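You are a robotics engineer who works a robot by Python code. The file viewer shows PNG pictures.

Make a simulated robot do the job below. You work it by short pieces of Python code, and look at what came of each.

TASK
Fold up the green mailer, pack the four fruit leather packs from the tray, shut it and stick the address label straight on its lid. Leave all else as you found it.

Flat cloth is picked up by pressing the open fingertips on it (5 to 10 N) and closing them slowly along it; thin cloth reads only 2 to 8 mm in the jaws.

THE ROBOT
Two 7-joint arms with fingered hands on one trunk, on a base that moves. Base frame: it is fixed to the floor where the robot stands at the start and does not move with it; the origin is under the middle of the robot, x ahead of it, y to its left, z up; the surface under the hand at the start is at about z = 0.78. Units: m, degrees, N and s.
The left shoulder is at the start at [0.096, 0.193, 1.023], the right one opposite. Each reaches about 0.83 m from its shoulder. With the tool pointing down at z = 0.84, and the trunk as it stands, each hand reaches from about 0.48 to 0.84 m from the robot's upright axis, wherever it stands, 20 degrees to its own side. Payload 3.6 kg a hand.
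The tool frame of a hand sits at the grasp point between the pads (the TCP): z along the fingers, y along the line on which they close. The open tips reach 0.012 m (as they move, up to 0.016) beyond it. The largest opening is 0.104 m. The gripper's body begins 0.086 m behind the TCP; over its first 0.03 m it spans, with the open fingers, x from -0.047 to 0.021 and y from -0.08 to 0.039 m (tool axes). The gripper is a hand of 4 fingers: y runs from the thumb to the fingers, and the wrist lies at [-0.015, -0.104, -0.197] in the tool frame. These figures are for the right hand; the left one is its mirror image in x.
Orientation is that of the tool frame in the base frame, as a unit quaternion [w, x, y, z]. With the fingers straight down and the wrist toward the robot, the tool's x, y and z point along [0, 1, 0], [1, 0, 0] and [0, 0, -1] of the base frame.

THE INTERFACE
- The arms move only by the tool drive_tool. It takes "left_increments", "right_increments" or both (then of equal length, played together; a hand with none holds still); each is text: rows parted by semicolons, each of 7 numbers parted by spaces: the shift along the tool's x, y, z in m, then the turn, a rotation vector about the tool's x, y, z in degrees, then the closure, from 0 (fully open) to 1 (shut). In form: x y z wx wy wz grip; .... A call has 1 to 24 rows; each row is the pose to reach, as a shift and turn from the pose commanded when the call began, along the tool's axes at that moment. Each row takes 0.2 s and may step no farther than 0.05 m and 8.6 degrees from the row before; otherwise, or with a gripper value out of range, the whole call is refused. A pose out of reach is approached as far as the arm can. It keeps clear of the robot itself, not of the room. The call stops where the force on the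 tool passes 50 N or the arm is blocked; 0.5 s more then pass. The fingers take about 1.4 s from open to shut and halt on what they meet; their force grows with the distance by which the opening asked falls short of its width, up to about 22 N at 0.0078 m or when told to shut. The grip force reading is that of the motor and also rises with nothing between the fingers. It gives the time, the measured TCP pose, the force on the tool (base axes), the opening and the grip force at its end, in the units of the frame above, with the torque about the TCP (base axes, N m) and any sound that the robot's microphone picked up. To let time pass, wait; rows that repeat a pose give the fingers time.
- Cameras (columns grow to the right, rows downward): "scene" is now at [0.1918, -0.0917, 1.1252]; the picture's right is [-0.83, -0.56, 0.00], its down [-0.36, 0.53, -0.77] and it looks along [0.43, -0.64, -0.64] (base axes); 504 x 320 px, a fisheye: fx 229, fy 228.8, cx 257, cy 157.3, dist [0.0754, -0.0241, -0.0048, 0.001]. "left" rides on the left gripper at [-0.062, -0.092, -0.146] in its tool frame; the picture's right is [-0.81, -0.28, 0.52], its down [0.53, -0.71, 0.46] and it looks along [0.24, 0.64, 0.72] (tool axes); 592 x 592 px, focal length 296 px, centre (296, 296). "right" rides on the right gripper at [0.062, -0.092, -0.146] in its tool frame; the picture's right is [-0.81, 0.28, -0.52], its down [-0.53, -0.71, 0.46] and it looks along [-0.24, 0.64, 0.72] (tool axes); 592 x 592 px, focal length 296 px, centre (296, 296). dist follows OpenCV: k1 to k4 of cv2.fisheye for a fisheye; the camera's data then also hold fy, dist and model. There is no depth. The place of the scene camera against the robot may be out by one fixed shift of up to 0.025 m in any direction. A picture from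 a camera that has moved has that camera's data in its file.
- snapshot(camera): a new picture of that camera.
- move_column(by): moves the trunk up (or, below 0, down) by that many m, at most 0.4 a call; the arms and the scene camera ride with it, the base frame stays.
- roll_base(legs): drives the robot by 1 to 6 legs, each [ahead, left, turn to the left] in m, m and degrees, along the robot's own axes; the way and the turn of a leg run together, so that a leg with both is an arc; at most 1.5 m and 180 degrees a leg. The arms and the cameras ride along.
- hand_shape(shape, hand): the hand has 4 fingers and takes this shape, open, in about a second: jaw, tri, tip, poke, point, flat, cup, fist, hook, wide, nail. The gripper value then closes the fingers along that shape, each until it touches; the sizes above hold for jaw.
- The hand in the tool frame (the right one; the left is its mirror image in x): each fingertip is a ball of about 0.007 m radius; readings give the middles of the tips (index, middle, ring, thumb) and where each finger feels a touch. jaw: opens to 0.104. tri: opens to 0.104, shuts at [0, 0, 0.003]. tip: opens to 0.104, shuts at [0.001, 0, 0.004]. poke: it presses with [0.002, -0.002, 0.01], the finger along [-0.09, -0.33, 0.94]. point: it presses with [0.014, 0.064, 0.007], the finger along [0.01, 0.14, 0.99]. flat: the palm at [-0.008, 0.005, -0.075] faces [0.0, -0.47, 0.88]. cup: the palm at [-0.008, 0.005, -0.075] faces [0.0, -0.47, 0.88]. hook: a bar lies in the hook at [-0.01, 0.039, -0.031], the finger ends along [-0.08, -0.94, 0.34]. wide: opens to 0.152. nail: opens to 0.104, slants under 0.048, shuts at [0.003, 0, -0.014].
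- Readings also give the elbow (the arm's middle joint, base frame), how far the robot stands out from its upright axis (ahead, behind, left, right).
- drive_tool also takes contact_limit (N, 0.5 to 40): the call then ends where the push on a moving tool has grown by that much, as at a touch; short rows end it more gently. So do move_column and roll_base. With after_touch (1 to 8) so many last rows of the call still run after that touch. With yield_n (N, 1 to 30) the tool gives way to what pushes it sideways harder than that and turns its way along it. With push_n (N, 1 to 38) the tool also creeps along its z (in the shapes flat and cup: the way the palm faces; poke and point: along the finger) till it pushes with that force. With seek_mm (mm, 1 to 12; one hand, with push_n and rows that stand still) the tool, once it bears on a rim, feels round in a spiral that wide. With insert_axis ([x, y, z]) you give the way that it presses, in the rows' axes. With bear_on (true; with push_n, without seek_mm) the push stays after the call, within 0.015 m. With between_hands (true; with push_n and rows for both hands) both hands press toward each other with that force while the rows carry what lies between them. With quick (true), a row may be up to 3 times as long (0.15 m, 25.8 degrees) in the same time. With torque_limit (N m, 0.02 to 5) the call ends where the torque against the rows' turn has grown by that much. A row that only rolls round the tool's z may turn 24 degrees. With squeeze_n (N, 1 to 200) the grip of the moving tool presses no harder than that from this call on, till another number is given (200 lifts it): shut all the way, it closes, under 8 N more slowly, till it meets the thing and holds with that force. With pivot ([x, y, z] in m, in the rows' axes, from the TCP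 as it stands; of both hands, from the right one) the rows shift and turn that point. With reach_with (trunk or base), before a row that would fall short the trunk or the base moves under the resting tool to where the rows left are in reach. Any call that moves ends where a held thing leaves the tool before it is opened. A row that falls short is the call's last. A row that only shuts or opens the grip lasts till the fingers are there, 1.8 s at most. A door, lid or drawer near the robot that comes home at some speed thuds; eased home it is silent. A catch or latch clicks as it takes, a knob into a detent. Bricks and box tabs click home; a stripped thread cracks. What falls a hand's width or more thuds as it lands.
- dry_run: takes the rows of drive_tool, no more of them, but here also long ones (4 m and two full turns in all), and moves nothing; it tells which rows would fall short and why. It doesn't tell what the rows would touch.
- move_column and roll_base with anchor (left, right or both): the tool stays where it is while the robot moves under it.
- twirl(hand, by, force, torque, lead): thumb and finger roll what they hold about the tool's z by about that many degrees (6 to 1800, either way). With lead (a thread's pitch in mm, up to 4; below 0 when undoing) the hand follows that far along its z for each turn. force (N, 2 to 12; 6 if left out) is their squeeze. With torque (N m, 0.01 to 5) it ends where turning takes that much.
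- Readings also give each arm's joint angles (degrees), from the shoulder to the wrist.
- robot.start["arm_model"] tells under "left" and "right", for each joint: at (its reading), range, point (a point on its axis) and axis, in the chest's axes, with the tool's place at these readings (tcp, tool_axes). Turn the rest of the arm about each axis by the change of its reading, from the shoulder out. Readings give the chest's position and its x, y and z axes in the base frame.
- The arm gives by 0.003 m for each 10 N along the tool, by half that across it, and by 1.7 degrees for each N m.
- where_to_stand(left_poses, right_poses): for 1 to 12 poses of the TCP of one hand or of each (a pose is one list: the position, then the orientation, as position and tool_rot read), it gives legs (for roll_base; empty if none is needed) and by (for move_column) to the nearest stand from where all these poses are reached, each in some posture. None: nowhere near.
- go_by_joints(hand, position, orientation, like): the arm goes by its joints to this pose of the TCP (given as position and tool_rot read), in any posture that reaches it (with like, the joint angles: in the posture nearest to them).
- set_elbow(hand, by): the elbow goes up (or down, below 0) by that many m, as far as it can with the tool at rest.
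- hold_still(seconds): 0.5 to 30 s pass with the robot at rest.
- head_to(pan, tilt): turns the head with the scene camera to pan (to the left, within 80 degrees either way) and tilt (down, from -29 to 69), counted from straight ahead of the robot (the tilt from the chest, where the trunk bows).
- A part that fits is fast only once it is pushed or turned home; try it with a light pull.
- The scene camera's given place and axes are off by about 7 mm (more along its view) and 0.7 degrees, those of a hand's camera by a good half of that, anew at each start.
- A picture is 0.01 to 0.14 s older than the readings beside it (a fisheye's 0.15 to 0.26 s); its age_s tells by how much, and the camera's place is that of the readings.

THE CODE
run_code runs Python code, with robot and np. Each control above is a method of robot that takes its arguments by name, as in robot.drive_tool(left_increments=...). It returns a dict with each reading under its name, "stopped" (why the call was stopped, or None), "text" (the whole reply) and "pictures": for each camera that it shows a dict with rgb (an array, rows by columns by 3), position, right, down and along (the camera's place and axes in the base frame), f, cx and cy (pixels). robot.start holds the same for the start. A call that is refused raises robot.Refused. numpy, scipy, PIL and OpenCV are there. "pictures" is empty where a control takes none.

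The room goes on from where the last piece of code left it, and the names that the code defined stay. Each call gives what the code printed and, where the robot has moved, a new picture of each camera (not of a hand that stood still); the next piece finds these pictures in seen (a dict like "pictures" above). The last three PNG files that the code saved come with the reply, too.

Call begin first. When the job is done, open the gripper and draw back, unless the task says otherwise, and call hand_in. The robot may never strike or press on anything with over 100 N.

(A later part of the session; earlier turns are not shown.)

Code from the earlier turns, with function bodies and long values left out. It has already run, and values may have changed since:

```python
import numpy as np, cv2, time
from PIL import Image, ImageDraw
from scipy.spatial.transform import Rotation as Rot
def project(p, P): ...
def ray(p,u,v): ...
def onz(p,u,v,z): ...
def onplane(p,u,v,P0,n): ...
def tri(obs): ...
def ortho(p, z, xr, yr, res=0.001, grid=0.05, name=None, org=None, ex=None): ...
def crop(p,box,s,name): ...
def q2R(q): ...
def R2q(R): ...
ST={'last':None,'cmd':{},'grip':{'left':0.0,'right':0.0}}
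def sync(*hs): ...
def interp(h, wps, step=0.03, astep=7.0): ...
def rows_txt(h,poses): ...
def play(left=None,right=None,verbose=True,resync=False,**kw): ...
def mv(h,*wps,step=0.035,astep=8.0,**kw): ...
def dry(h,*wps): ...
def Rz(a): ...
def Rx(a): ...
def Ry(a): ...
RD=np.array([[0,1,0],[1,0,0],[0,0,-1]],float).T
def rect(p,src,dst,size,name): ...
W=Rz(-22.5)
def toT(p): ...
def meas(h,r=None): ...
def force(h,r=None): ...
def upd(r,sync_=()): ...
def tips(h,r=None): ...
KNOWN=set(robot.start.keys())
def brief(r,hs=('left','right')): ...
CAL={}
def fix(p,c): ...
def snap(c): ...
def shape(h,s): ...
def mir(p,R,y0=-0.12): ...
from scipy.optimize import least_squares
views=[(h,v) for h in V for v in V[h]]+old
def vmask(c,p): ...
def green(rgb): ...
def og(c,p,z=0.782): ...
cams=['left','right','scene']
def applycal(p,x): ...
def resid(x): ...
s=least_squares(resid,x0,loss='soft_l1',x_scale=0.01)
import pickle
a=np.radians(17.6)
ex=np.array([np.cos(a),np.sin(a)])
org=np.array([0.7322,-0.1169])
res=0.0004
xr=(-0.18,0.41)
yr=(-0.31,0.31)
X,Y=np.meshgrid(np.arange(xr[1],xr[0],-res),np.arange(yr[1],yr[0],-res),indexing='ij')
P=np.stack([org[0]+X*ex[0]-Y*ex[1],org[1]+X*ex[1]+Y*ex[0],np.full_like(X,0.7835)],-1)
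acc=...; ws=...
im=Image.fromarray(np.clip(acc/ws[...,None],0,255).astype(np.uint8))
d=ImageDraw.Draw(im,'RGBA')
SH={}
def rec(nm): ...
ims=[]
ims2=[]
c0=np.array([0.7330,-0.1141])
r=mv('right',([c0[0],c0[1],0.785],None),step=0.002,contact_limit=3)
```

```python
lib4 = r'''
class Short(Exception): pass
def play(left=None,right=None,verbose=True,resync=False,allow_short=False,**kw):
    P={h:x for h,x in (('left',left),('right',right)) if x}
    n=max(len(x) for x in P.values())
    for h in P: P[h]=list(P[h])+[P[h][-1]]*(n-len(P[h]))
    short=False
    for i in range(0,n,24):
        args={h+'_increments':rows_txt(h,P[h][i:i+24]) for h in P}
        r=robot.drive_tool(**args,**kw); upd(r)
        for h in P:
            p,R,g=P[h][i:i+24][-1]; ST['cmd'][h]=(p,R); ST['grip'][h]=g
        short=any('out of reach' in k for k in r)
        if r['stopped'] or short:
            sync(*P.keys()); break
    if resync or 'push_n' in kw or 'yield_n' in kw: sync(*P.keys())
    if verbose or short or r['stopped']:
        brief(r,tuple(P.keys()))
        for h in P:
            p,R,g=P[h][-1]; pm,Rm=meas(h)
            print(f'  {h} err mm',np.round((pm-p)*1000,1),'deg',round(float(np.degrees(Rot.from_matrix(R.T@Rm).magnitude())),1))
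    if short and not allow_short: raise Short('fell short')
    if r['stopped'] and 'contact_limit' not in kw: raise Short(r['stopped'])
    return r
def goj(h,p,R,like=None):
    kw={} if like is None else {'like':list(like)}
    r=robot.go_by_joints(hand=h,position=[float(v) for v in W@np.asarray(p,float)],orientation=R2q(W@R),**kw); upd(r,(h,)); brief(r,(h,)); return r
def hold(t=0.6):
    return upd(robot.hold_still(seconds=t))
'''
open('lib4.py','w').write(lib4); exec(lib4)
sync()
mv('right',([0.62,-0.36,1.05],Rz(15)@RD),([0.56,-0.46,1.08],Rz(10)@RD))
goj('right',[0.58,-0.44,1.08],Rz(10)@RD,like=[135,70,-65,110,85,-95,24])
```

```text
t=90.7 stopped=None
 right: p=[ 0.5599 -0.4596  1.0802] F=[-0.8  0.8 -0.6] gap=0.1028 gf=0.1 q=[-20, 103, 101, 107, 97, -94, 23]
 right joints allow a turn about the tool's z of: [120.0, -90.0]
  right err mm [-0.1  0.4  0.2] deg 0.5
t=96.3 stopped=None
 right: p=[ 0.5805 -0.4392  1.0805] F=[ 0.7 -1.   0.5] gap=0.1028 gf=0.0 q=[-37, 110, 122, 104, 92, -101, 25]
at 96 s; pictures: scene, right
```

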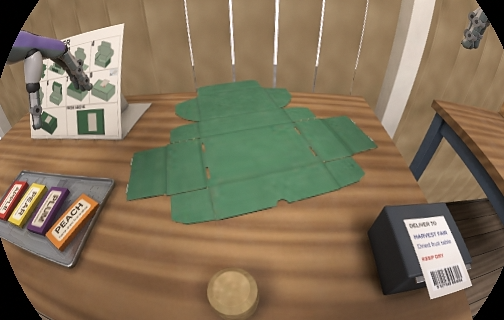

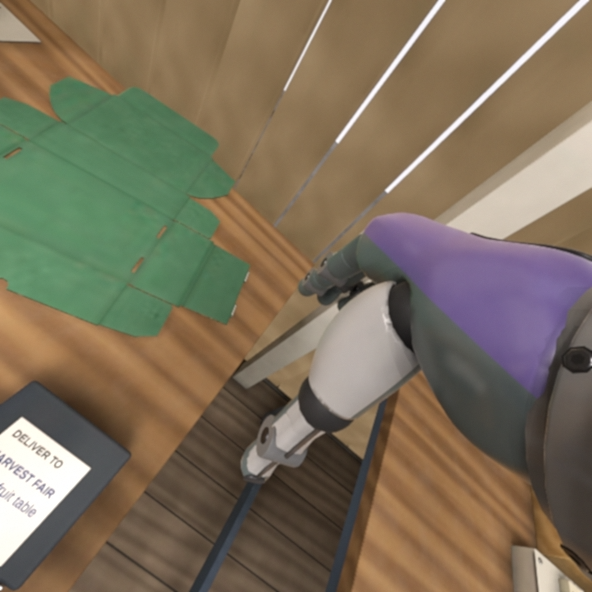

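```python
lib5 = r'''
AM=robot.start['arm_model']
def chest(r=None):
    r=r or ST['last']; return W.T@np.array(r['chest position']), W.T@np.array(r['chest axes']).T
def fk(h,q,ch=None):
    m=AM[h]; R=np.eye(3); t=np.zeros(3); pts=[]; axs=[]
    for i in range(7):
        a=np.array(m['axis'][i]); a=a/np.linalg.norm(a); p=np.array(m['point'][i]); pts.append(R@p+t); axs.append(R@a)
        Ri=Rot.from_rotvec(a*np.radians(q[i]-m['at'][i])).as_matrix()
        t=R@(p-Ri@p)+t; R=R@Ri
    c,C=ch or chest()
    return c+C@(R@np.array(m['tcp'])+t), C@R@np.array(m['tool_axes']).T, c+np.array(pts)@C.T, np.array(axs)@C.T
def ik(h,p,R,q0,ch=None,wq=0.0003):
    rg=np.array(AM[h]['range']); q0=np.clip(np.array(q0,float),rg[:,0]+0.5,rg[:,1]-0.5)
    def f(q):
        P,RR,_,_=fk(h,q,ch); return np.concatenate([(P-p)*10,Rot.from_matrix(R.T@RR).as_rotvec()*2,(q-q0)*wq])
    s=least_squares(f,q0,bounds=(rg[:,0],rg[:,1])); e=f(s.x)
    return s.x,np.linalg.norm(e[:3])/10,np.degrees(np.linalg.norm(e[3:6])/2)
'''
open('lib5.py','w').write(lib5); exec(lib5)
for h in ('left','right'):
    P,R,pts,_=fk(h,ST['last'][h+'_joint angles']); print(P-meas(h)[0]); print(np.round(pts,3))
print(ik('right',*meas('right'),[135,70,-65,110,85,-95,24]))
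```

```text
[0.0005123  0.00108081 0.00041697]
[[0.197 0.006 1.02 ]
 [0.197 0.074 1.02 ]
 [0.221 0.164 1.024]
 [0.301 0.368 1.047]
 [0.382 0.341 1.093]
 [0.521 0.233 1.178]
 [0.554 0.228 1.134]]
[ 0.0007469   0.00045174 -0.00071034]
[[ 0.197 -0.243  1.02 ]
 [ 0.197 -0.311  1.02 ]
 [ 0.228 -0.399  1.029]
 [ 0.319 -0.595  1.071]
 [ 0.38  -0.573  1.143]
 [ 0.481 -0.473  1.277]
 [ 0.514 -0.467  1.233]]
(array([ 143.73781431,   69.82375721,  -58.58115604,  103.93556298,
         91.81677962, -100.81837736,   24.90031556]), np.float64(2.8893354805606435e-06), np.float64(0.0009705354902513032))
at 96 s; pictures: none, as the robot has not moved
```

```python
q=[-37,92,122,112,92,-98,25]
P,R,pts,_=fk('right',q); print(P,np.round(R,2))
goj('right',P,R,like=q)
q=np.array(ST['last']['right_joint angles']); q2=q.copy(); q2[0]+=180; q2[1]=180-q[1]; q2[2]-=180
print(q2, fk('right',q2)[0]-meas('right')[0])
try:
    r=goj('right',*meas('right'),like=[float(v) for v in q2]); print(r['text'][:300])
except robot.Refused as e: print('refused',e)
```

```text
[ 0.52449333 -0.51869681  1.05939645] [[ 0.02  1.    0.05]
 [ 1.   -0.02  0.01]
 [ 0.01  0.05 -1.  ]]
t=97.5 stopped=None
 right: p=[ 0.5257 -0.5187  1.0593] F=[ 0.1 -0.9 -0.9] gap=0.1028 gf=0.1 q=[-35, 92, 120, 112, 92, -98, 25]
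[144.6  88.  -59.5 112.1  92.  -97.8  25.2] [-0.00041232  0.00074566  0.0006162 ]
t=102.9 stopped=None
 right: p=[ 0.5257 -0.5192  1.0589] F=[0.1 0.2 0.8] gap=0.1028 gf=0.2 q=[-34, 93, 120, 111, 92, -99, 25]
clock: 102.9
left_position: [0.6503, -0.0528, 0.9804]
left_tool_rot: [-0.002, 0.876, 0.482, 0.0]
left_force: [-0.4, -0.3, 0.1]
left_moment: [-0.02, -0.02, 0.01]
left_finger_gap: 0.1036
left_grip_force: 0.1
left_shape: jaw
left_fingertips: [[-0.0056, 0.0582, 0.0027], [0.0108, 0.0585, 0.0036], [0.0282
at 103 s; pictures: scene, right
```

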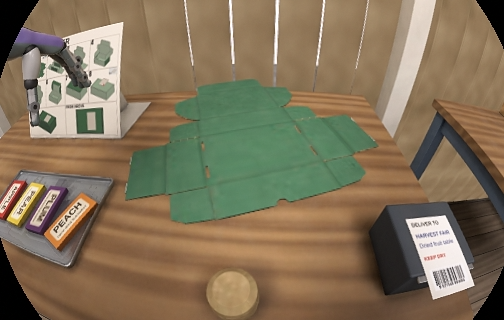

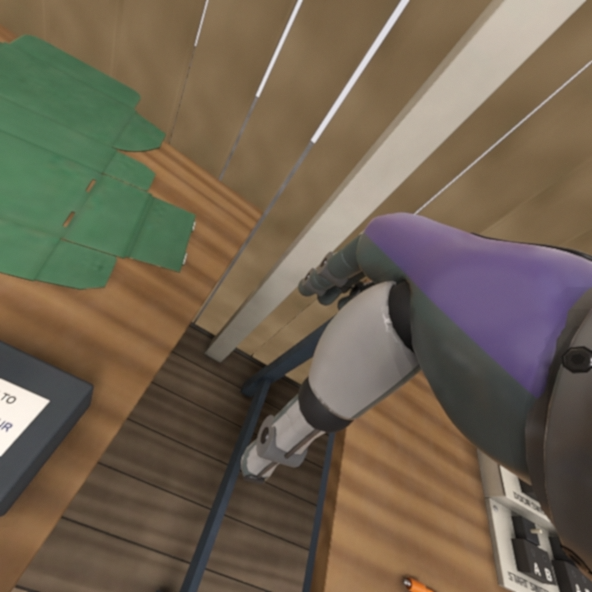

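```python
for q1 in (10,55,100,140):
    q=[q1,88,86-q1,111,92,-98,25]
    P,R,pts,_=fk('right',q); print(np.round(P,3))
    try:
        r=goj('right',P,R,like=[float(v) for v in q])
    except robot.Refused as e: print('refused',e); break
    if abs(r['right_joint angles'][0]-q1)>30: print(r['text'][:200]); break
```

```text
[ 0.515 -0.542  1.052]
t=104.8 stopped=None
 right: p=[ 0.515  -0.5413  1.0515] F=[ 0.5 -0.2  0. ] gap=0.1028 gf=0.1 q=[-33, 88, 119, 110, 93, -97, 25]
clock: 104.8
left_position: [0.6494, -0.0526, 0.9812]
left_tool_rot: [-0.001, 0.876, 0.482, 0.0]
left_force: [-0.3, -0.3, 0.0]
left_moment: [-0.01, -0.03, 0.0]
left_finger_gap: 0.1036
left_grip_force:
at 105 s; pictures: scene, right
```

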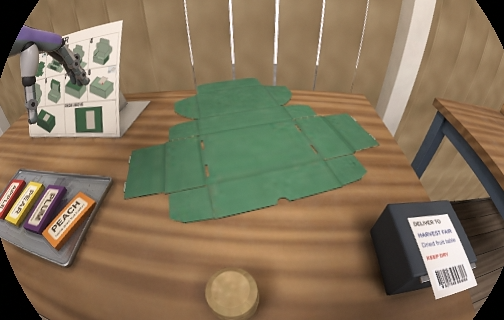

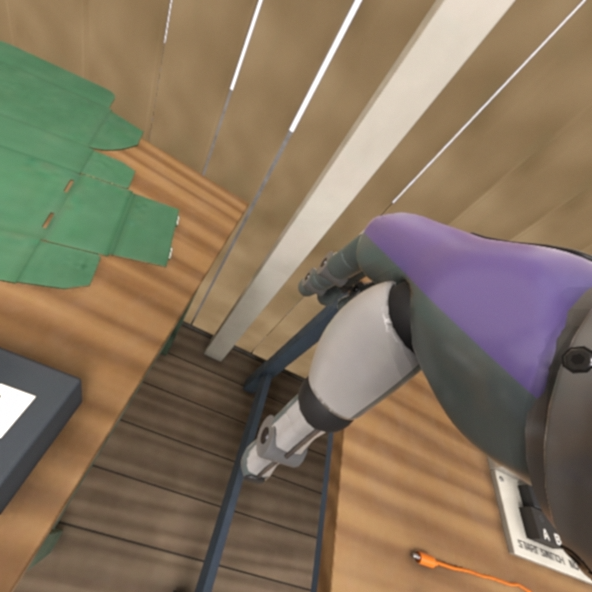

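```python
path=[[-25,65,110,115,92,-85,25],[10,60,70,115,92,-70,25],[50,55,25,115,92,-70,25],[90,55,-20,112,88,-75,25],[125,60,-55,110,85,-85,25]]
for q in path:
    P,R,pts,_=fk('right',q); print(np.round(P,3),'z',np.round(R[:,2],2),'elbow',np.round(pts[3],3),'wrist',np.round(pts[5],3))
```

```text
[ 0.452 -0.625  1.018] z [ 0.29  0.15 -0.95] elbow [ 0.098 -0.607  0.97 ] wrist [ 0.296 -0.629  1.179]
[ 0.536 -0.573  0.978] z [ 0.45  0.46 -0.77] elbow [ 0.145 -0.597  0.888] wrist [ 0.353 -0.642  1.085]
[ 0.611 -0.415  0.963] z [ 0.24  0.69 -0.68] elbow [ 0.26  -0.575  0.851] wrist [ 0.469 -0.563  1.051]
[ 0.638 -0.293  0.968] z [ 0.03  0.49 -0.87] elbow [ 0.363 -0.562  0.919] wrist [ 0.546 -0.442  1.107]
[ 0.638 -0.328  0.982] z [ 0.02  0.05 -1.  ] elbow [ 0.375 -0.571  1.02 ] wrist [ 0.544 -0.394  1.174]
at 105 s; pictures: none, as the robot has not moved
```

```python
r=robot.move_column(by=0.10); upd(r,('left','right')); print(chest())
path=[[-25,65,110,115,92,-85,25],[10,60,70,115,92,-70,25],[50,55,25,115,92,-70,25],[90,55,-20,112,88,-75,25],[120,60,-55,110,85,-85,25]]
for q in path:
    P,R,pts,_=fk('right',q); print(np.round(P,3),np.round(pts[3],3))
    try:
        r=goj('right',P,R,like=[float(v) for v in q])
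    except robot.Refused as e: print('refused',e); break
    if abs(r['right_joint angles'][0]-q[0])>45 or r['stopped']: break
```

```text
(array([ 0.16400209, -0.12051259,  1.1184    ]), array([[ 8.46010572e-01, -6.23390476e-04,  5.33186329e-01],
       [ 4.91654562e-04,  9.99980416e-01,  2.61478400e-04],
       [-5.33200000e-01,  0.00000000e+00,  8.46000000e-01]]))
[ 0.434 -0.626  1.138] [ 0.086 -0.608  1.058]
t=108.6 stopped=None
 right: p=[ 0.4353 -0.6264  1.1386] F=[ 0.5 -0.8 -0.6] gap=0.1028 gf=0.1 q=[-66, 53, 128, 114, 108, -60, 20]
[ 0.521 -0.574  1.106] [ 0.14  -0.597  0.982]
t=110.1 stopped=None
 right: p=[ 0.5223 -0.5734  1.105 ] F=[-0.4 -0.5 -0.3] gap=0.1028 gf=0.1 q=[-42, 63, 98, 115, 110, -44, 19]
at 110 s; pictures: scene, right, left
```

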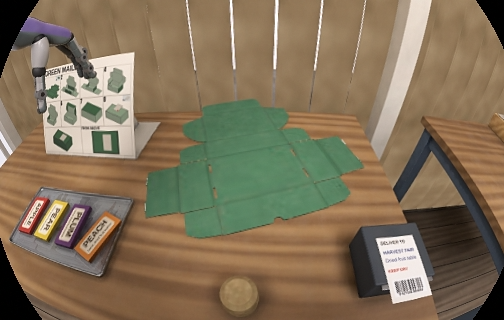

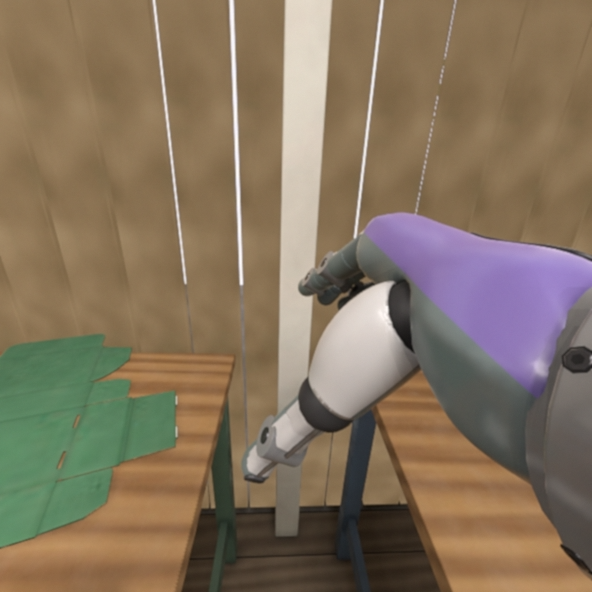

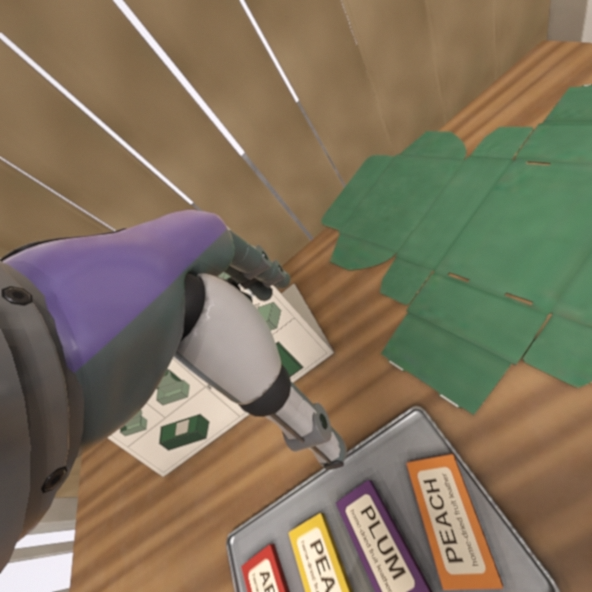

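```python
r=robot.set_elbow(hand='right',by=-0.12); upd(r,('right',)); brief(r,('right',)); print(r['right_elbow'])
for q in path[2:]:
    P,R,pts,_=fk('right',q); print(np.round(P,3),np.round(pts[3],3))
    r=mv('right',(P,R))
    if abs(r['right_joint angles'][0]-q[0])>60 or r['stopped']: break
```

```text
t=112.1 stopped=None
 right: p=[ 0.5222 -0.5737  1.1053] F=[-0.8 -0.3  0.5] gap=0.1028 gf=0.1 q=[20, 58, 65, 115, 88, -76, 25]
[-0.0716, -0.6068, 0.9626]
[ 0.596 -0.415  1.099] [ 0.257 -0.575  0.956]
t=113.9 stopped=None
 right: p=[ 0.596  -0.4136  1.0993] F=[-0.6  0.3  0. ] gap=0.1028 gf=0.0 q=[33, 71, 28, 115, 104, -52, 22]
 right joints allow a turn about the tool's z of: [180.0, -130.0]
  right err mm [-0.2  0.9  0.7] deg 0.2
[ 0.623 -0.292  1.106] [ 0.353 -0.562  1.032]
t=115.3 stopped=None
 right: p=[ 0.6205 -0.291   1.1072] F=[-0.4 -0.6 -0.3] gap=0.1028 gf=0.0 q=[11, 119, 30, 113, 140, -27, -1]
 right joints allow a turn about the tool's z of: [30.0, -140.0]
  right err mm [-2.5  1.5  0.9] deg 0.2
at 115 s; pictures: scene, right
```

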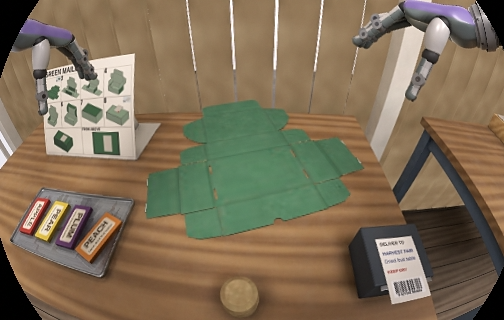

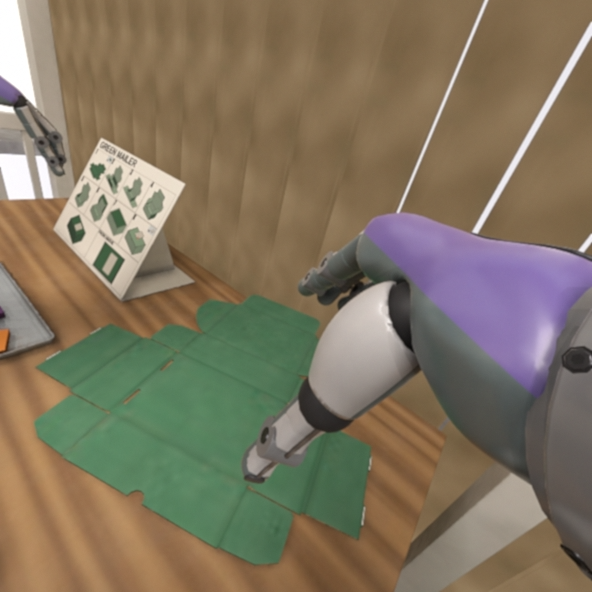

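```python
P,R,pts,_=fk('right',path[2]); mv('right',(P,R))
r=robot.set_elbow(hand='right',by=-0.20); upd(r,('right',)); brief(r,('right',)); print(r['right_elbow'])
P,R,pts,_=fk('right',path[3]); mv('right',(P,R))
r=robot.set_elbow(hand='right',by=-0.10); upd(r,('right',)); brief(r,('right',)); print(r['right_elbow'])
```

```text
t=117.1 stopped=None
 right: p=[ 0.5954 -0.4148  1.0984] F=[-0.2 -0.6  0.2] gap=0.1028 gf=0.1 q=[74, 103, -37, 115, 148, -24, -9]
 right joints allow a turn about the tool's z of: [180.0, -20.0]
  right err mm [-0.7 -0.1 -0.1] deg 0.2
t=120.1 stopped=None
 right: p=[ 0.5967 -0.4136  1.0979] F=[ 0.4  0.2 -0.8] gap=0.1028 gf=0.1 q=[161, 97, -111, 115, 120, -37, 14]
 right hand out of reach, approached as far as the arm can: row 1
[-0.0749, -0.6442, 1.0883]
t=121.3 stopped=None
 right: p=[ 0.6221 -0.2936  1.098 ] F=[ 1.   0.1 -0.9] gap=0.1028 gf=0.0 q=[152, 72, -99, 112, 112, -44, 19]
 right joints allow a turn about the tool's z of: [180.0, -160.0]
  right err mm [-2.7 -0.7  1.2] deg 0.3
t=123.3 stopped=None
 right: p=[ 0.6217 -0.2935  1.0981] F=[0.2 0.3 0. ] gap=0.1028 gf=0.1 q=[97, 62, -31, 112, 93, -67, 25]
[0.0881, -0.6659, 1.055]
at 123 s; pictures: scene, right
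```

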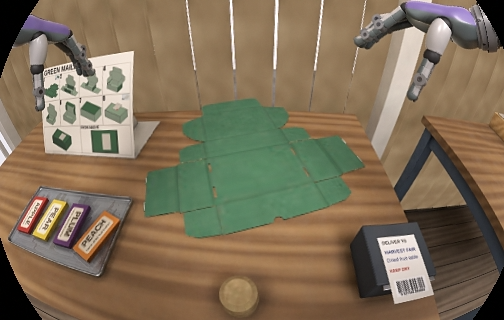

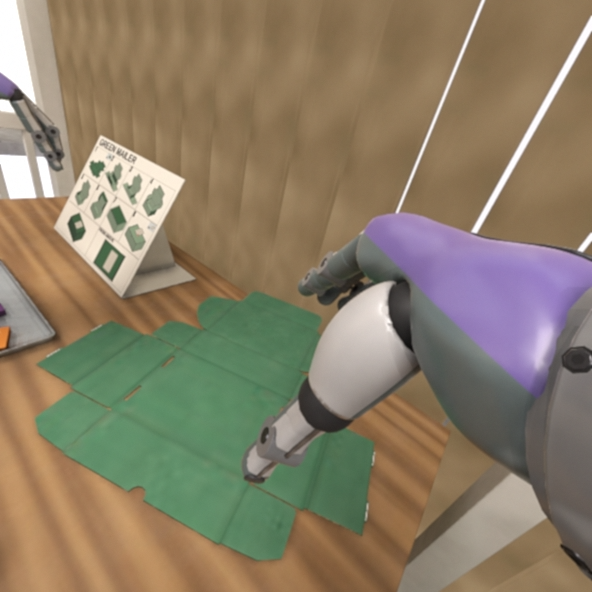

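```python
r=robot.head_to(pan=0,tilt=45); upd(r); sync()
play(left=interp('left',[([0.62,0.20,1.02],Rz(-10)@RD)]),right=interp('right',[([0.68,-0.25,1.0],Rz(20)@RD),([c0[0],c0[1],0.90],Rz(28)@RD),([c0[0],c0[1],0.812],Rz(28)@RD)]))
r=mv('right',([c0[0],c0[1],0.785],None),step=0.002,contact_limit=3)
print(tips('right'))
```

```text
t=127.6 stopped=None
 left: p=[0.6181 0.199  1.0214] F=[-1.1  0.5  0.5] gap=0.1036 gf=0.1 q=[94, 67, -31, 110, 74, -90, 23]
 right: p=[ 0.7341 -0.1148  0.8121] F=[-0.5 -0.3  0. ] gap=0.1028 gf=0.1 q=[97, 20, -68, 81, 47, -65, 29]
 left joints allow a turn about the tool's z of: [130.0, -170.0]
 right joints allow a turn about the tool's z of: [100.0, -70.0]
  left err mm [-1.9 -1.   1.4] deg 0.3
  right err mm [ 1.1 -0.7  0.1] deg 0.4
t=130.5 stopped=stopped in row 12 (right hand): the force on the tool changed by as much as was asked; the commanded pose now lies on the row's line, as far along as the tool got
 right: p=[ 0.735  -0.1155  0.7938] F=[0.1 0.2 1.1] gap=0.1027 gf=0.1 q=[96, 20, -68, 80, 45, -63, 29]
 right_touch: [None, [-0.0074, 0.0618, 0.012], None, None]
 right joints allow a turn about the tool's z of: [100.0, -70.0]
 stopped in row 12 (right hand): the force on the tool changed by as much as was asked; the commanded pose now lies on the row's line, as far along as the tool got
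  right err mm [ 2.  -1.4  8.8] deg 0.5
[[ 0.78219299 -0.08476461  0.79000331]
 [ 0.79197002 -0.09849776  0.78998655]
 [ 0.80029381 -0.1120711   0.79336133]
 [ 0.68183549 -0.1427628   0.7917561 ]]
at 130 s; pictures: scene, right, left
```

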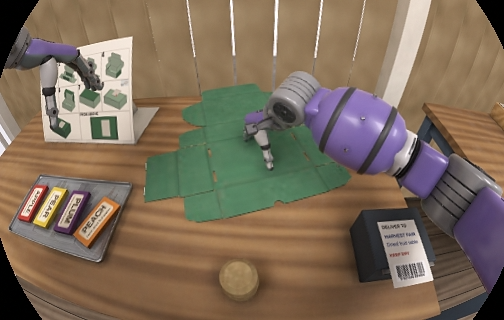

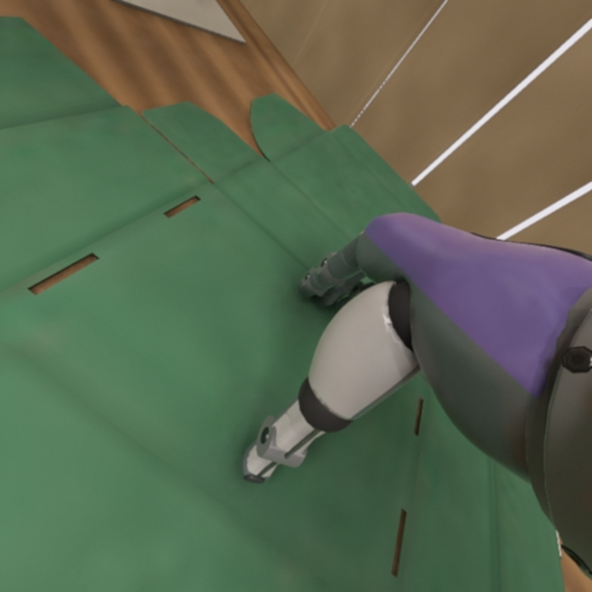

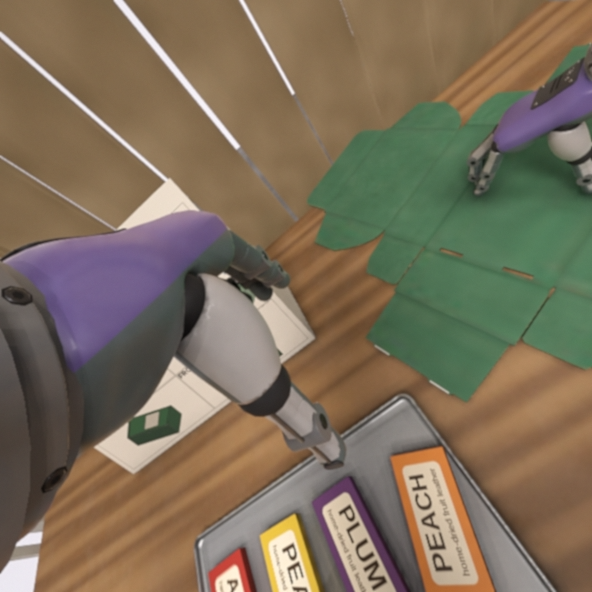

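```python
P,R=ST['cmd']['right']
R=R@Rx(-0.9)
r=mv('right',(P,R),(P,R),(P,R),(P,R),push_n=5); print(tips('right'))
P,R=ST['cmd']['right']
cT=np.array([0.70,-0.125])
Q=Rz(-16.4); P2=np.array([cT[0],cT[1],P[2]])+Q@(P-np.array([c0[0],c0[1],P[2]]))
r=mv('right',(P2,Q@R),step=0.004,astep=1.5,push_n=5)
P,R=ST['cmd']['right']
r=mv('right',(P+[0,0,0.02],R),([0.64,-0.30,0.95],Rz(20)@RD))
```

```text
t=131.4 stopped=None
 right: p=[ 0.7338 -0.1138  0.7939] F=[-0.9 -1.2  4.9] gap=0.1029 gf=0.0 q=[95, 20, -68, 81, 45, -62, 29]
 left_mean force: [0.35, 0.36, -0.2]
 right_mean force: [-0.32, -0.37, 3.11]
 right_touch: [None, [-0.0083, 0.0617, 0.0108], None, [0.0005, -0.06, 0.0085]]
 right joints allow a turn about the tool's z of: [100.0, -70.0]
  right err mm [-1.1  1.7  0.1] deg 0.6
[[ 0.7808018  -0.08256338  0.79123052]
 [ 0.79071587 -0.09619794  0.7912291 ]
 [ 0.79911879 -0.10972442  0.79459588]
 [ 0.68075967 -0.14170899  0.79046247]]
t=134.1 stopped=None
 right: p=[ 0.7022 -0.1252  0.7926] F=[0.7 0.3 6.3] gap=0.0946 gf=0.1 q=[91, 22, -67, 93, 31, -75, 52]
 right_touch: [None, [-0.0097, 0.0608, 0.0116], None, [0.003, -0.0584, 0.0082]]
 right joints allow a turn about the tool's z of: [100.0, -100.0]
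  right err mm [ 1.3 -0.2 -1.3] deg 0.3
t=136.3 stopped=None
 right: p=[ 0.6392 -0.2988  0.9488] F=[-0.9 -0.3  0.6] gap=0.1029 gf=0.0 q=[99, 54, -50, 115, 65, -83, 33]
 right joints allow a turn about the tool's z of: [160.0, -180.0]
  right err mm [-0.8  1.2 -1.2] deg 0.5
at 136 s; pictures: scene, right
```

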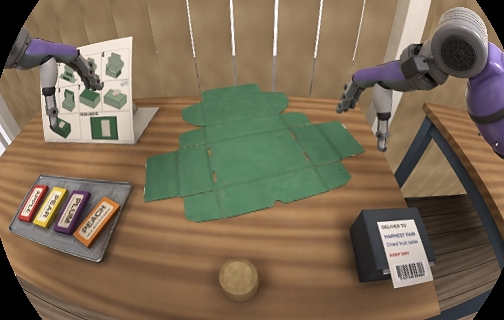

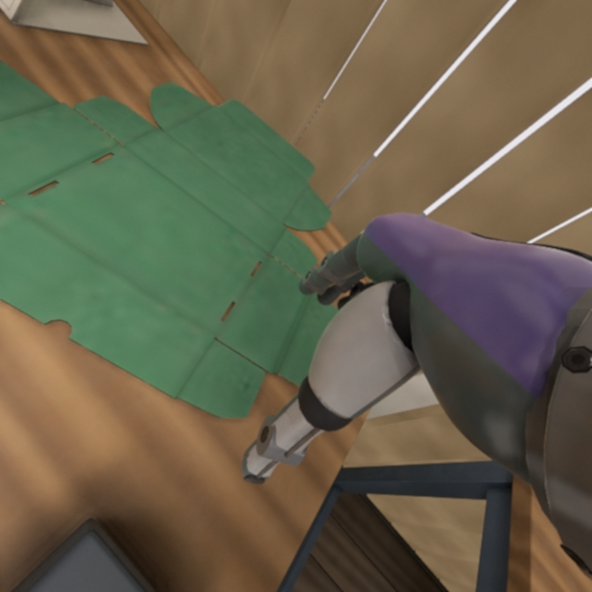

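```python
lib6 = r'''
ZB=0.7813
HU,HV,HW=0.0785,0.120,0.077
def hinge(T,p,axis,ang):
    # T: (R,t) flat coords->world ; hinge through p along axis, in flat coords
    R,t=T; Q=Rot.from_rotvec(np.array(axis,float)*np.radians(ang)).as_matrix(); p=np.array([p[0],p[1],0.0])
    return R@Q, R@(p-Q@p)+t
BOX=dict(x=0.72,y=-0.12,th=12.0,F=0,B=0,LID=0,TK=0,FL=0,FR=0,BL=0,BR=0,SL=0,SR=0,IL=0,IR=0,DL=0,DR=0,z=0.0,rx=0.0,ry=0.0)
def panels(b):
    T0=(Rz(b['th'])@Rx(b['rx'])@Ry(b['ry']),np.array([b['x'],b['y'],ZB+b['z']])); out={}
    def add(n,T,pts): out[n]=(T,np.array([[u,v,0] for u,v in pts])@T[0].T+T[1])
    add('base',T0,[(-HU,-HV),(-HU,HV),(HU,HV),(HU,-HV)])
    TF=hinge(T0,(-HU,0),(0,1,0),b['F']); e=-HU-HW
    add('F',TF,[(-HU,-.118),(-HU,.118),(e,.118),(e,.011),(e+.008,.008),(e+.011,0),(e+.008,-.008),(e,-.011),(e,-.118)])
    TB=hinge(T0,(HU,0),(0,-1,0),b['B']); add('B',TB,[(HU,-.118),(HU,.118),(HU+HW,.118),(HU+HW,-.118)])
    TL=hinge(TB,(HU+HW,0),(0,-1,0),b['LID']); l0=HU+HW; l1=l0+0.150
    add('LID',TL,[(l0,-.109),(l0,.109),(l1,.109),(l1,-.109)])
    TT=hinge(TL,(l1,0),(0,-1,0),b['TK']); add('TK',TT,[(l1,-.105),(l1,.105),(l1+.055,.103),(l1+.066,.099),(l1+.070,.088),(l1+.070,-.088),(l1+.066,-.099),(l1+.055,-.103)])
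    for s,n in ((1,'L'),(-1,'R')):
        for sg,k,T in ((-1,'F',TF),(1,'B',TB)):
            Te=hinge(T,(0,s*.118),(s,0,0),b[k+n])
            add(k+n,Te,[(sg*(HU+.002),s*.118),(sg*(HU+.002),s*.187),(sg*(HU+.006),s*.191),(sg*(HU+.059),s*.191),(sg*(HU+.071),s*.167),(sg*(HU+.075),s*.118)])
        Ts=hinge(T0,(0,s*HV),(s,0,0),b['S'+n]); add('S'+n,Ts,[(-HU,s*HV),(-HU,s*.198),(HU,s*.198),(HU,s*HV)])
        Tr=hinge(Ts,(0,s*.198),(s,0,0),b['I'+n]/2); add('roll'+n,Tr,[(-.0745,s*.198),(-.0745,s*.203),(.0745,s*.203),(.0745,s*.198)])
        Ti=hinge(Tr,(0,s*.203),(s,0,0),b['I'+n]/2); add('I'+n,Ti,[(-.0745,s*.203),(-.072,s*.279),(.072,s*.279),(.0745,s*.203)])
        Td=hinge(TL,(0,s*.109),(s,0,0),b['D'+n])
        add('D'+n,Td,[(l0+.002,s*.109),(l0+.008,s*.127),(l0+.020,s*.143),(l0+.040,s*.160),(l0+.068,s*.176),(l0+.122,s*.177),(l0+.143,s*.109)])
        for sg in (-1,1): add(f'slot{n}{sg}',T0,[(sg*.025,s*.1115),(sg*.057,s*.1115),(sg*.057,s*.1165),(sg*.025,s*.1165)])
    return out
def bp(n,u,v,w=0,b=None):
    R,t=panels(b or BOX)[n][0]; return R@np.array([u,v,w],float)+t
def dens(P,n=6):
    Q=np.roll(P,-1,0); t=np.linspace(0,1,n,endpoint=False)[None,:,None]
    return (P[:,None]*(1-t)+Q[:,None]*t).reshape(-1,3)
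def overlay(p,b=None,s=2,name=None,box=None,pts=()):
    im=Image.fromarray(p['rgb']); im=im.resize((int(im.width*s),int(im.height*s)),Image.LANCZOS); d=ImageDraw.Draw(im,'RGBA')
    for n,(T,P) in panels(b or BOX).items():
        uv=(project(p,dens(P))+0.5)*s; uv=np.vstack([uv,uv[:1]])
        for a,c in zip(uv[:-1],uv[1:]):
            if np.abs(a).max()<4000 and np.abs(c).max()<4000: d.line([tuple(a),tuple(c)],fill=(255,0,255,170))
    for P in pts:
        a=(project(p,P)+0.5)*s; d.ellipse([a[0]-3,a[1]-3,a[0]+3,a[1]+3],outline=(255,255,0,255))
    if box: im=im.crop([int(v*s) for v in box])
    if name: im.save(name)
    return im
def green(rgb):
    f=rgb.astype(np.float32); return (f[...,1]-f[...,0])/(f[...,1]+f[...,0]+1)
def masks(p):
    f=cv2.GaussianBlur(p['rgb'],(0,0),0.6).astype(np.float32); R,G,B=f[...,0],f[...,1],f[...,2]
    g=((G-R)/(G+R+1)>0.07)&((G-B)/(G+B+1)>0.07); w=((R-G)/(G+R+1)>0.04)&((R-B)/(R+B+1)>0.15)
    return g,w
def render(p,b,s=3):
    H,Wd=p['rgb'].shape[:2]; m=np.zeros((H*s,Wd*s),np.uint8); M=np.stack([p['right'],p['down'],p['along']],1)
    for n,(T,P) in panels(b).items():
        if n.startswith('slot'): continue
        Q=dens(P,5); z=(Q-p['position'])@p['along']
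        if (z<0.01).all(): continue
        Q=Q+np.clip(0.01-z,0,None)[:,None]*p['along']
        uv=(project(p,Q)+0.5)*s-0.5
        cv2.fillPoly(m,[np.round(np.clip(uv,-2e4,2e4)*16).astype(np.int32)],255,cv2.LINE_8,4)
    return cv2.resize(m,(Wd,H),interpolation=cv2.INTER_AREA).astype(np.float32)/255
def fitbox(pics,keys,b=None,sig=(5,2,1),verbose=True):
    b=dict(b or BOX); Ms=[masks(p) for p in pics]
    stp=np.array([0.001 if k in ('x','y','z') else (0.3 if k in ('th','rx','ry') else 1.0) for k in keys])
    for sg in sig:
        data=[]
        for p,(g,w) in zip(pics,Ms):
            val=cv2.morphologyEx((g|w).astype(np.uint8),cv2.MORPH_CLOSE,np.ones((3,3))).astype(np.float32)
            tgt=np.where(g,1.0,np.where(w,0.0,0.5)).astype(np.float32); data.append((val,tgt))
        def f(bb):
            return np.concatenate([cv2.GaussianBlur((render(p,bb)-t)*v,(0,0),sg)[::2,::2].ravel() for p,(v,t) in zip(pics,data)])
        for it in range(5):
            r0=f(b); J=[]
            for k,h in zip(keys,stp):
                b1=dict(b); b1[k]+=h; b2=dict(b); b2[k]-=h; J.append((f(b1)-f(b2))/2)
            J=np.array(J).T; A=J.T@J; dx=-np.linalg.solve(A+np.eye(len(keys))*0.02,J.T@r0); dx=np.clip(dx,-12,12)
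            for k,h,d in zip(keys,stp,dx): b[k]+=float(d*h)
            if np.abs(dx).max()<0.15: break
    if verbose: print('fit',{k:round(b[k],4 if k in 'xyz' else 1) for k in keys},'cost',round(float(r0@r0),1))
    return b
def look(cs=('scene','left','right')):
    global PICS
    PICS={c:snap(c) for c in cs}; return PICS
def show(b=None,name='ov.png',cs=None,pts=()):
    ims=[]
    for c in cs or PICS:
        im=overlay(PICS[c],b,s=2.2 if c=='scene' else 1.19,pts=pts,box=(70,0,434,320) if c=='scene' else None); ims.append(np.array(im)[:704])
    Image.fromarray(np.hstack(ims)).save(name)
'''
open('lib6.py','w').write(lib6); exec(lib6)
look(); t0=time.time()
BOX=fitbox(list(PICS.values()),['x','y','th']); print(time.time()-t0)
show()
```

```text
fit {'x': 0.7347, 'y': -0.115, 'th': 16.4} cost 724.4
2.7675349712371826
at 136 s; pictures: none, as the robot has not moved
```

View /workdir/runs/start0/ov.png

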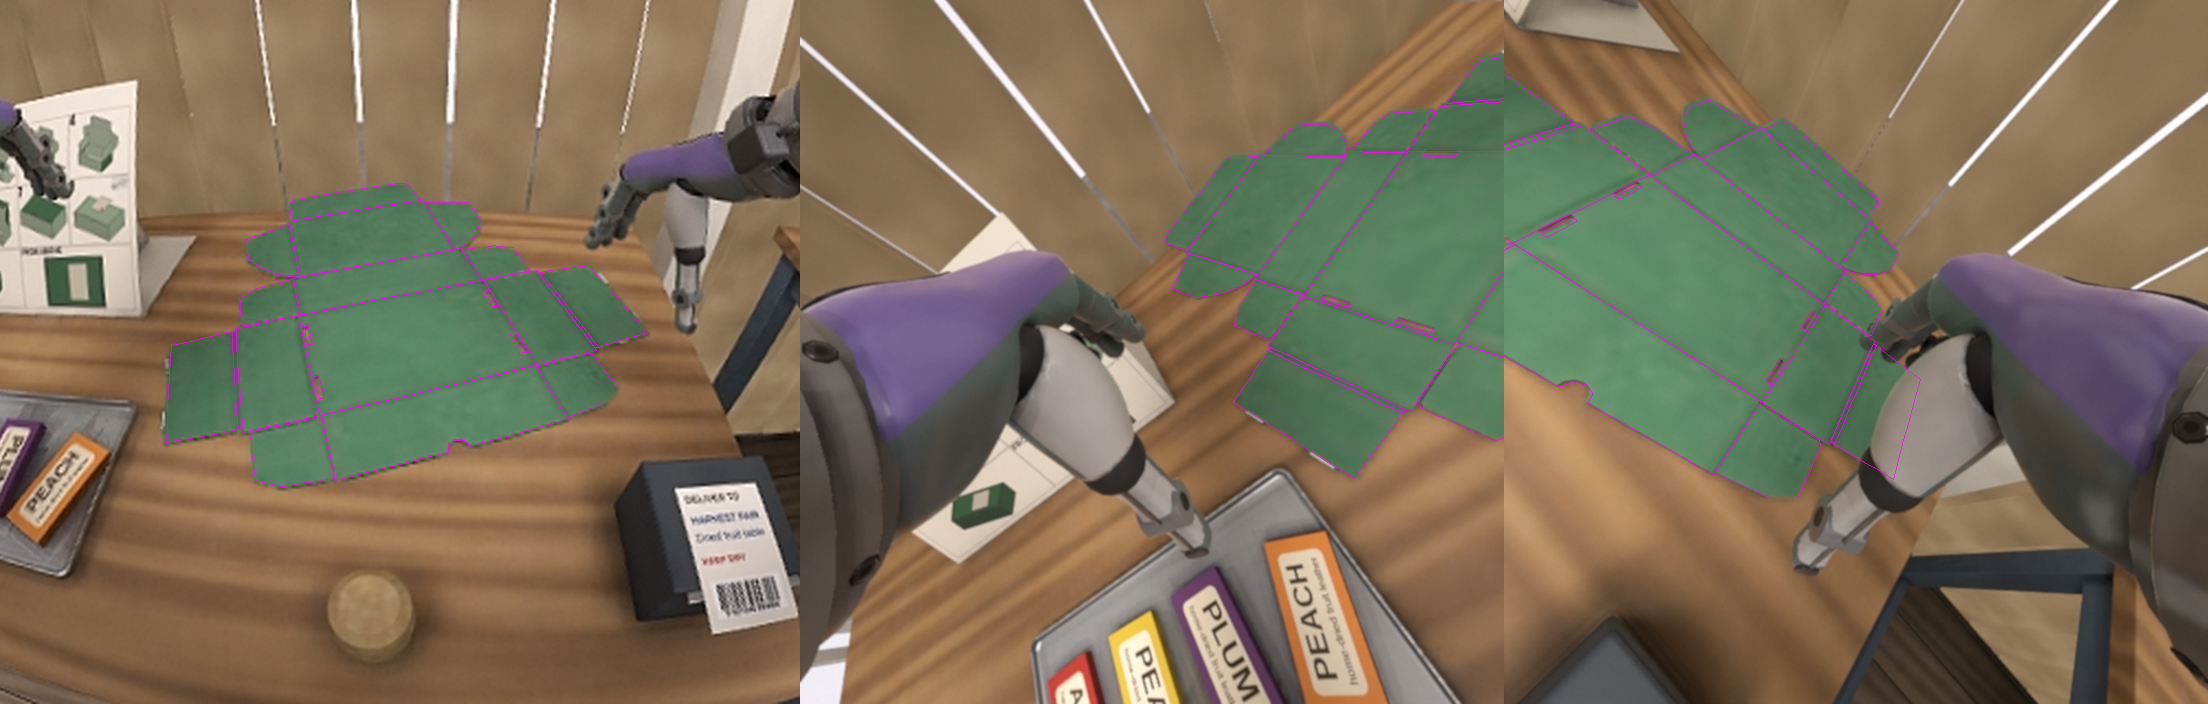

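```python
def show(b=None,name='ov.png',cs=None,pts=()):
    ims=[]
    for c in cs or PICS:
        im=overlay(PICS[c],b,s=1.85 if c=='scene' else 1.0,pts=pts,box=(70,0,434,320) if c=='scene' else None); ims.append(np.array(im)[:592])
    Image.fromarray(np.hstack(ims)).save(name)
KNOWN|={"right joints allow a turn about the tool's z of","left joints allow a turn about the tool's z of"}
def B(u,v,z):
    p=Rz(BOX['th'])@np.array([u,v,0.])+[BOX['x'],BOX['y'],0]; p[2]=0.78+z; return p
def RB(yaw=0,pitch=0,roll=0):
    # pitch>0: fingers lean forward (tool z toward tool y heading); roll about the heading
    return Rz(BOX['th']+yaw)@Ry(-pitch)@Rx(roll)@RD
def toB(P): return Rz(-BOX['th'])@(np.asarray(P)-[BOX['x'],BOX['y'],0.78])
shape('right','nail')
r=mv('right',(B(-0.19,-0.04,0.06),RB(),0.7),(B(-0.19,-0.04,0.008),RB(),0.7))
r=mv('right',(B(-0.19,-0.04,-0.015),RB()),step=0.0015,contact_limit=2)
P,R=ST['cmd']['right']; r=mv('right',(P,R),(P,R),(P,R),(P,R),push_n=3)
print([np.round(toB(t),4) for t in tips('right')],r['right_fingertips'])
```

```text
t=139.1 stopped=None
 right: p=[ 0.5624 -0.2072  0.7867] F=[-0.  -0.2  0. ] gap=0.0311 gf=0.1 q=[80, 45, -66, 128, 31, -80, 57]
  right err mm [-1.4 -0.1 -1.3] deg 0.7
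t=142.0 stopped=stopped in row 12 (right hand): the force on the tool changed by as much as was asked; the commanded pose now lies on the row's line, as far along as the tool got
 right: p=[ 0.5635 -0.2066  0.7733] F=[ 1.6 -0.1  1.3] gap=0.0318 gf=0.1 q=[78, 45, -66, 127, 29, -79, 57]
 right_touch: [[0.0054, 0.0184, -0.0074], None, None, None]
 stopped in row 12 (right hand): the force on the tool changed by as much as was asked; the commanded pose now lies on the row's line, as far along as the tool got
  right err mm [-0.3  0.4  8.3] deg 0.5
t=143.1 stopped=None
 right: p=[ 0.5631 -0.2062  0.7734] F=[ 1.  -0.   5.1] gap=0.031 gf=0.0 q=[78, 45, -66, 127, 29, -79, 57]
 left_mean force: [-0.13, -0.08, 0.24]
 right_mean force: [0.6, -0.33, 3.11]
 right_touch: [[0.0055, 0.0187, -0.006], None, None, None]
  right err mm [-0.4  0.4  0.1] deg 0.3
[array([-0.1675, -0.037 ,  0.0068]), array([-0.1943, -0.0483,  0.0415]), array([-0.197 , -0.0643,  0.0486]), array([-0.2133, -0.0374,  0.0077])] [[0.002, 0.0229, -0.0135], [-0.0093, -0.004, -0.0481], [-0.0253, -0.0067, -0.0552], [0.0016, -0.0229, -0.0142]]
at 143 s; pictures: scene, right
```

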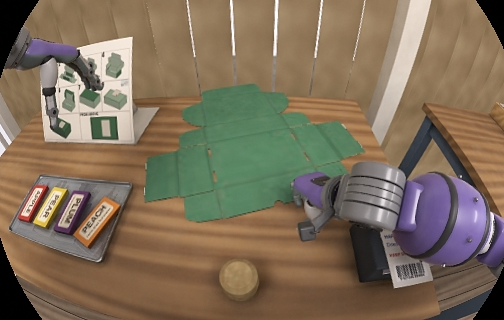

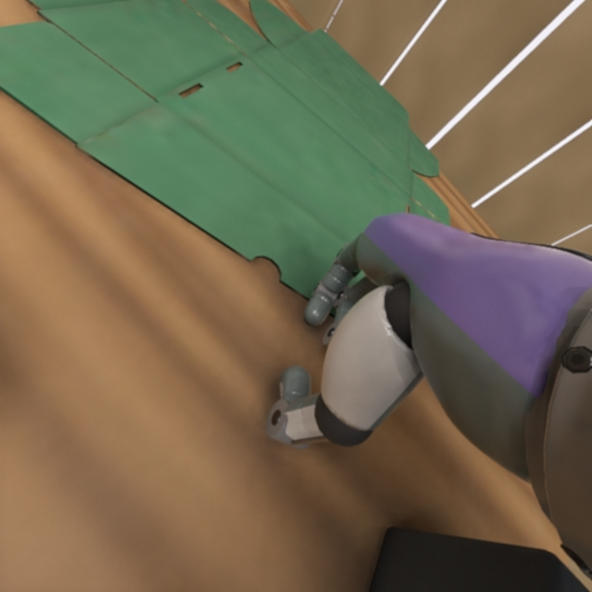

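```python
def armpts(h,r=None):
    r=r or ST['last']; return fk(h,r[h+'_joint angles'],chest(r))[2]
print(np.round(armpts('right'),3))
for pit in (3,8,15):
    th=np.array([0.0016,-0.0229,-0.0142]); R=RB(0,pit)
    mv('right',(ST['cmd']['right'][0]+[0,0,0.006],None),(B(-0.2133,-0.0374,0.013)-R@th,R),verbose=False)
    r=mv('right',(ST['cmd']['right'][0]-[0,0,0.012],R),step=0.001,contact_limit=2,verbose=False)
    P,R=ST['cmd']['right']; r=mv('right',(P,R),(P,R),(P,R),(P,R),push_n=2,verbose=False)
    print(pit,r.get('right_touch'),r['right_fingertips'][3],[np.round(toB(t),4) for t in tips('right')[[0,3]]],force('right'))
```

```text
[[ 0.181 -0.245  1.1  ]
 [ 0.181 -0.312  1.1  ]
 [ 0.228 -0.379  1.054]
 [ 0.358 -0.516  0.94 ]
 [ 0.41  -0.434  0.94 ]
 [ 0.468 -0.25   0.971]
 [ 0.499 -0.24   0.927]]
t=145.9 stopped=stopped in row 8 (right hand): the force on the tool changed by as much as was asked; the commanded pose now lies on the row's line, as far along as the tool got
 right: p=[ 0.5635 -0.2054  0.7736] F=[-0.4  0.   1.4] gap=0.0313 gf=0.1 q=[76, 46, -66, 128, 25, -77, 58]
 right_touch: [None, None, None, [0.0002, -0.0246, -0.0063]]
 stopped in row 8 (right hand): the force on the tool changed by as much as was asked; the commanded pose now lies on the row's line, as far along as the tool got
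  right err mm [-0.3  0.6  5.6] deg 0.6
3 [None, None, None, [-0.0005, -0.0243, -0.0071]] [0.0016, -0.0229, -0.0142] [array([-0.1675, -0.0366,  0.0079]), array([-0.2133, -0.0368,  0.0066])] [ 0.68226437 -1.12450671  1.4       ]
t=149.9 stopped=stopped in row 8 (right hand): the force on the tool changed by as much as was asked; the commanded pose now lies on the row's line, as far along as the tool got
 right: p=[ 0.5634 -0.2065  0.7757] F=[-0.5  0.3 -0.4] gap=0.0317 gf=0.0 q=[73, 48, -66, 131, 18, -73, 60]
 stopped in row 8 (right hand): the force on the tool changed by as much as was asked; the commanded pose now lies on the row's line, as far along as the tool got
  right err mm [-1.4 -0.8  5.6] deg 0.1
8 [None, None, None, [-0.002, -0.0251, -0.0079]] [0.0023, -0.0226, -0.0148] [array([-0.1685, -0.037 ,  0.0132]), array([-0.2138, -0.0368,  0.0083])] [0.34056893 1.00698203 2.5       ]
t=153.5 stopped=stopped in row 6 (right hand): the force on the tool changed by as much as was asked; the commanded pose now lies on the row's line, as far along as the tool got
 right: p=[ 0.5645 -0.2078  0.7815] F=[0.3 0.  1.4] gap=0.0321 gf=0.2 q=[68, 50, -66, 133, 8, -69, 63]
 right_touch: [None, None, None, [-0.0006, -0.0466, -0.0106]]
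 stopped in row 6 (right hand): the force on the tool changed by as much as was asked; the commanded pose now lies on the row's line, as far along as the tool got
  right err mm [-1.4 -2.4  8.3] deg 0.4
15 [None, None, None, [-0.0002, -0.0467, -0.0119]] [0.0017, -0.0241, -0.0149] [array([-0.1712, -0.039 ,  0.02  ]), array([-0.217 , -0.0394,  0.0094])] [ 0.01313162 -1.07695291  1.2       ]
at 154 s; pictures: scene, right
```

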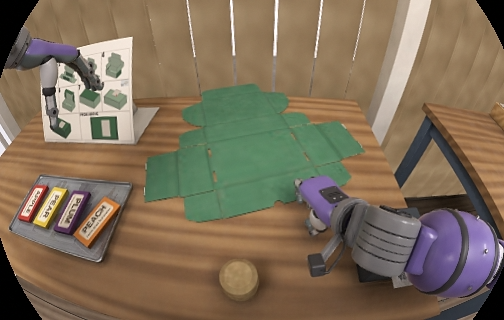

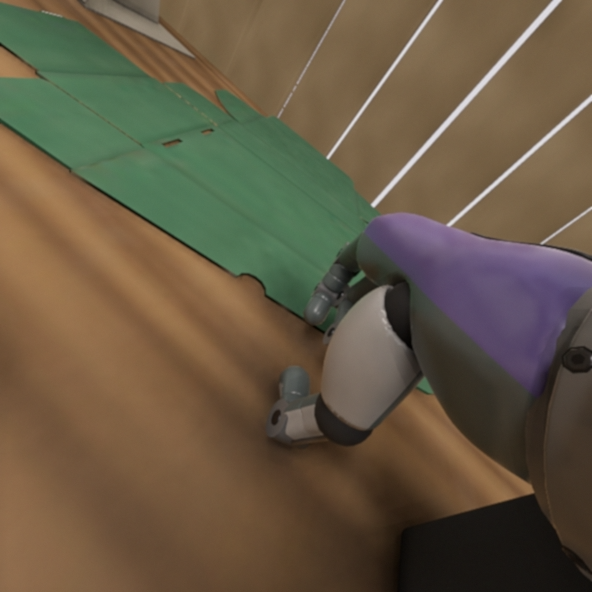

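```python
mv('right',(ST['cmd']['right'][0]+[0,0,0.02],None),(B(-0.17,-0.04,0.02),RB(0,0)),verbose=False)
r=robot.set_elbow(hand='right',by=0.08); upd(r); brief(r,('right',)); print(np.round(armpts('right')[3:],3))
e=-HU-HW
mv('right',(B(e+0.010,-0.04,0.002),RB(0,2),0.7),verbose=False)
P,R=ST['cmd']['right']; r=mv('right',*[(P,R)]*6,push_n=3)
print([np.round(toB(t),4) for t in tips('right')[[0,3]]])
P,R=ST['cmd']['right']; r=mv('right',*[(P,R,1.0)]*3,push_n=3,squeeze_n=5)
print([np.round(toB(t),4) for t in tips('right')[[0,3]]])
P,R=ST['cmd']['right']; r=mv('right',(P+[0,0,0.016],R),step=0.004)
```

```text
t=156.7 stopped=None
 right: p=[ 0.5828 -0.2007  0.8001] F=[0.1 0.  0.1] gap=0.0322 gf=0.2 q=[103, 46, -90, 125, 36, -71, 70]
[[ 0.404 -0.518  1.024]
 [ 0.449 -0.434  1.009]
 [ 0.487 -0.243  0.997]
 [ 0.519 -0.234  0.953]]
t=158.9 stopped=None
 right: p=[ 0.6083 -0.1926  0.7752] F=[-0.2 -0.8  3.1] gap=0.0318 gf=0.0 q=[102, 44, -92, 119, 32, -67, 70]
 left_mean force: [0.08, -0.08, -0.14]
 right_mean force: [-0.19, -0.14, 0.91]
 right_touch: [[0.006, 0.0186, -0.0072], None, None, None]
  right err mm [ 1.8  1.9 -6.8] deg 0.6
[array([-0.1209, -0.0368,  0.0096]), array([-0.1681, -0.0364,  0.0093])]
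t=160.4 stopped=None
 right: p=[ 0.6086 -0.1928  0.7761] F=[1.5 0.3 2.7] gap=0.0164 gf=0.1 q=[102, 44, -91, 119, 32, -67, 70]
 left_mean force: [-0.08, -0.01, 0.15]
 right_mean force: [1.37, -0.4, 2.83]
 right_touch: [[0.0068, 0.0092, -0.0065], None, None, None]
  right err mm [ 0.3 -0.2  0.9] deg 0.3
[array([-0.1356, -0.0348,  0.0109]), array([-0.1671, -0.0372,  0.0101])]
t=161.8 stopped=None
 right: p=[ 0.6078 -0.1922  0.7919] F=[-0.9 -0.2  0.2] gap=0.0 gf=0.1 q=[103, 44, -90, 120, 34, -68, 69]
  right err mm [-0.8  0.5 -0.2] deg 0.2
at 162 s; pictures: scene, right
```

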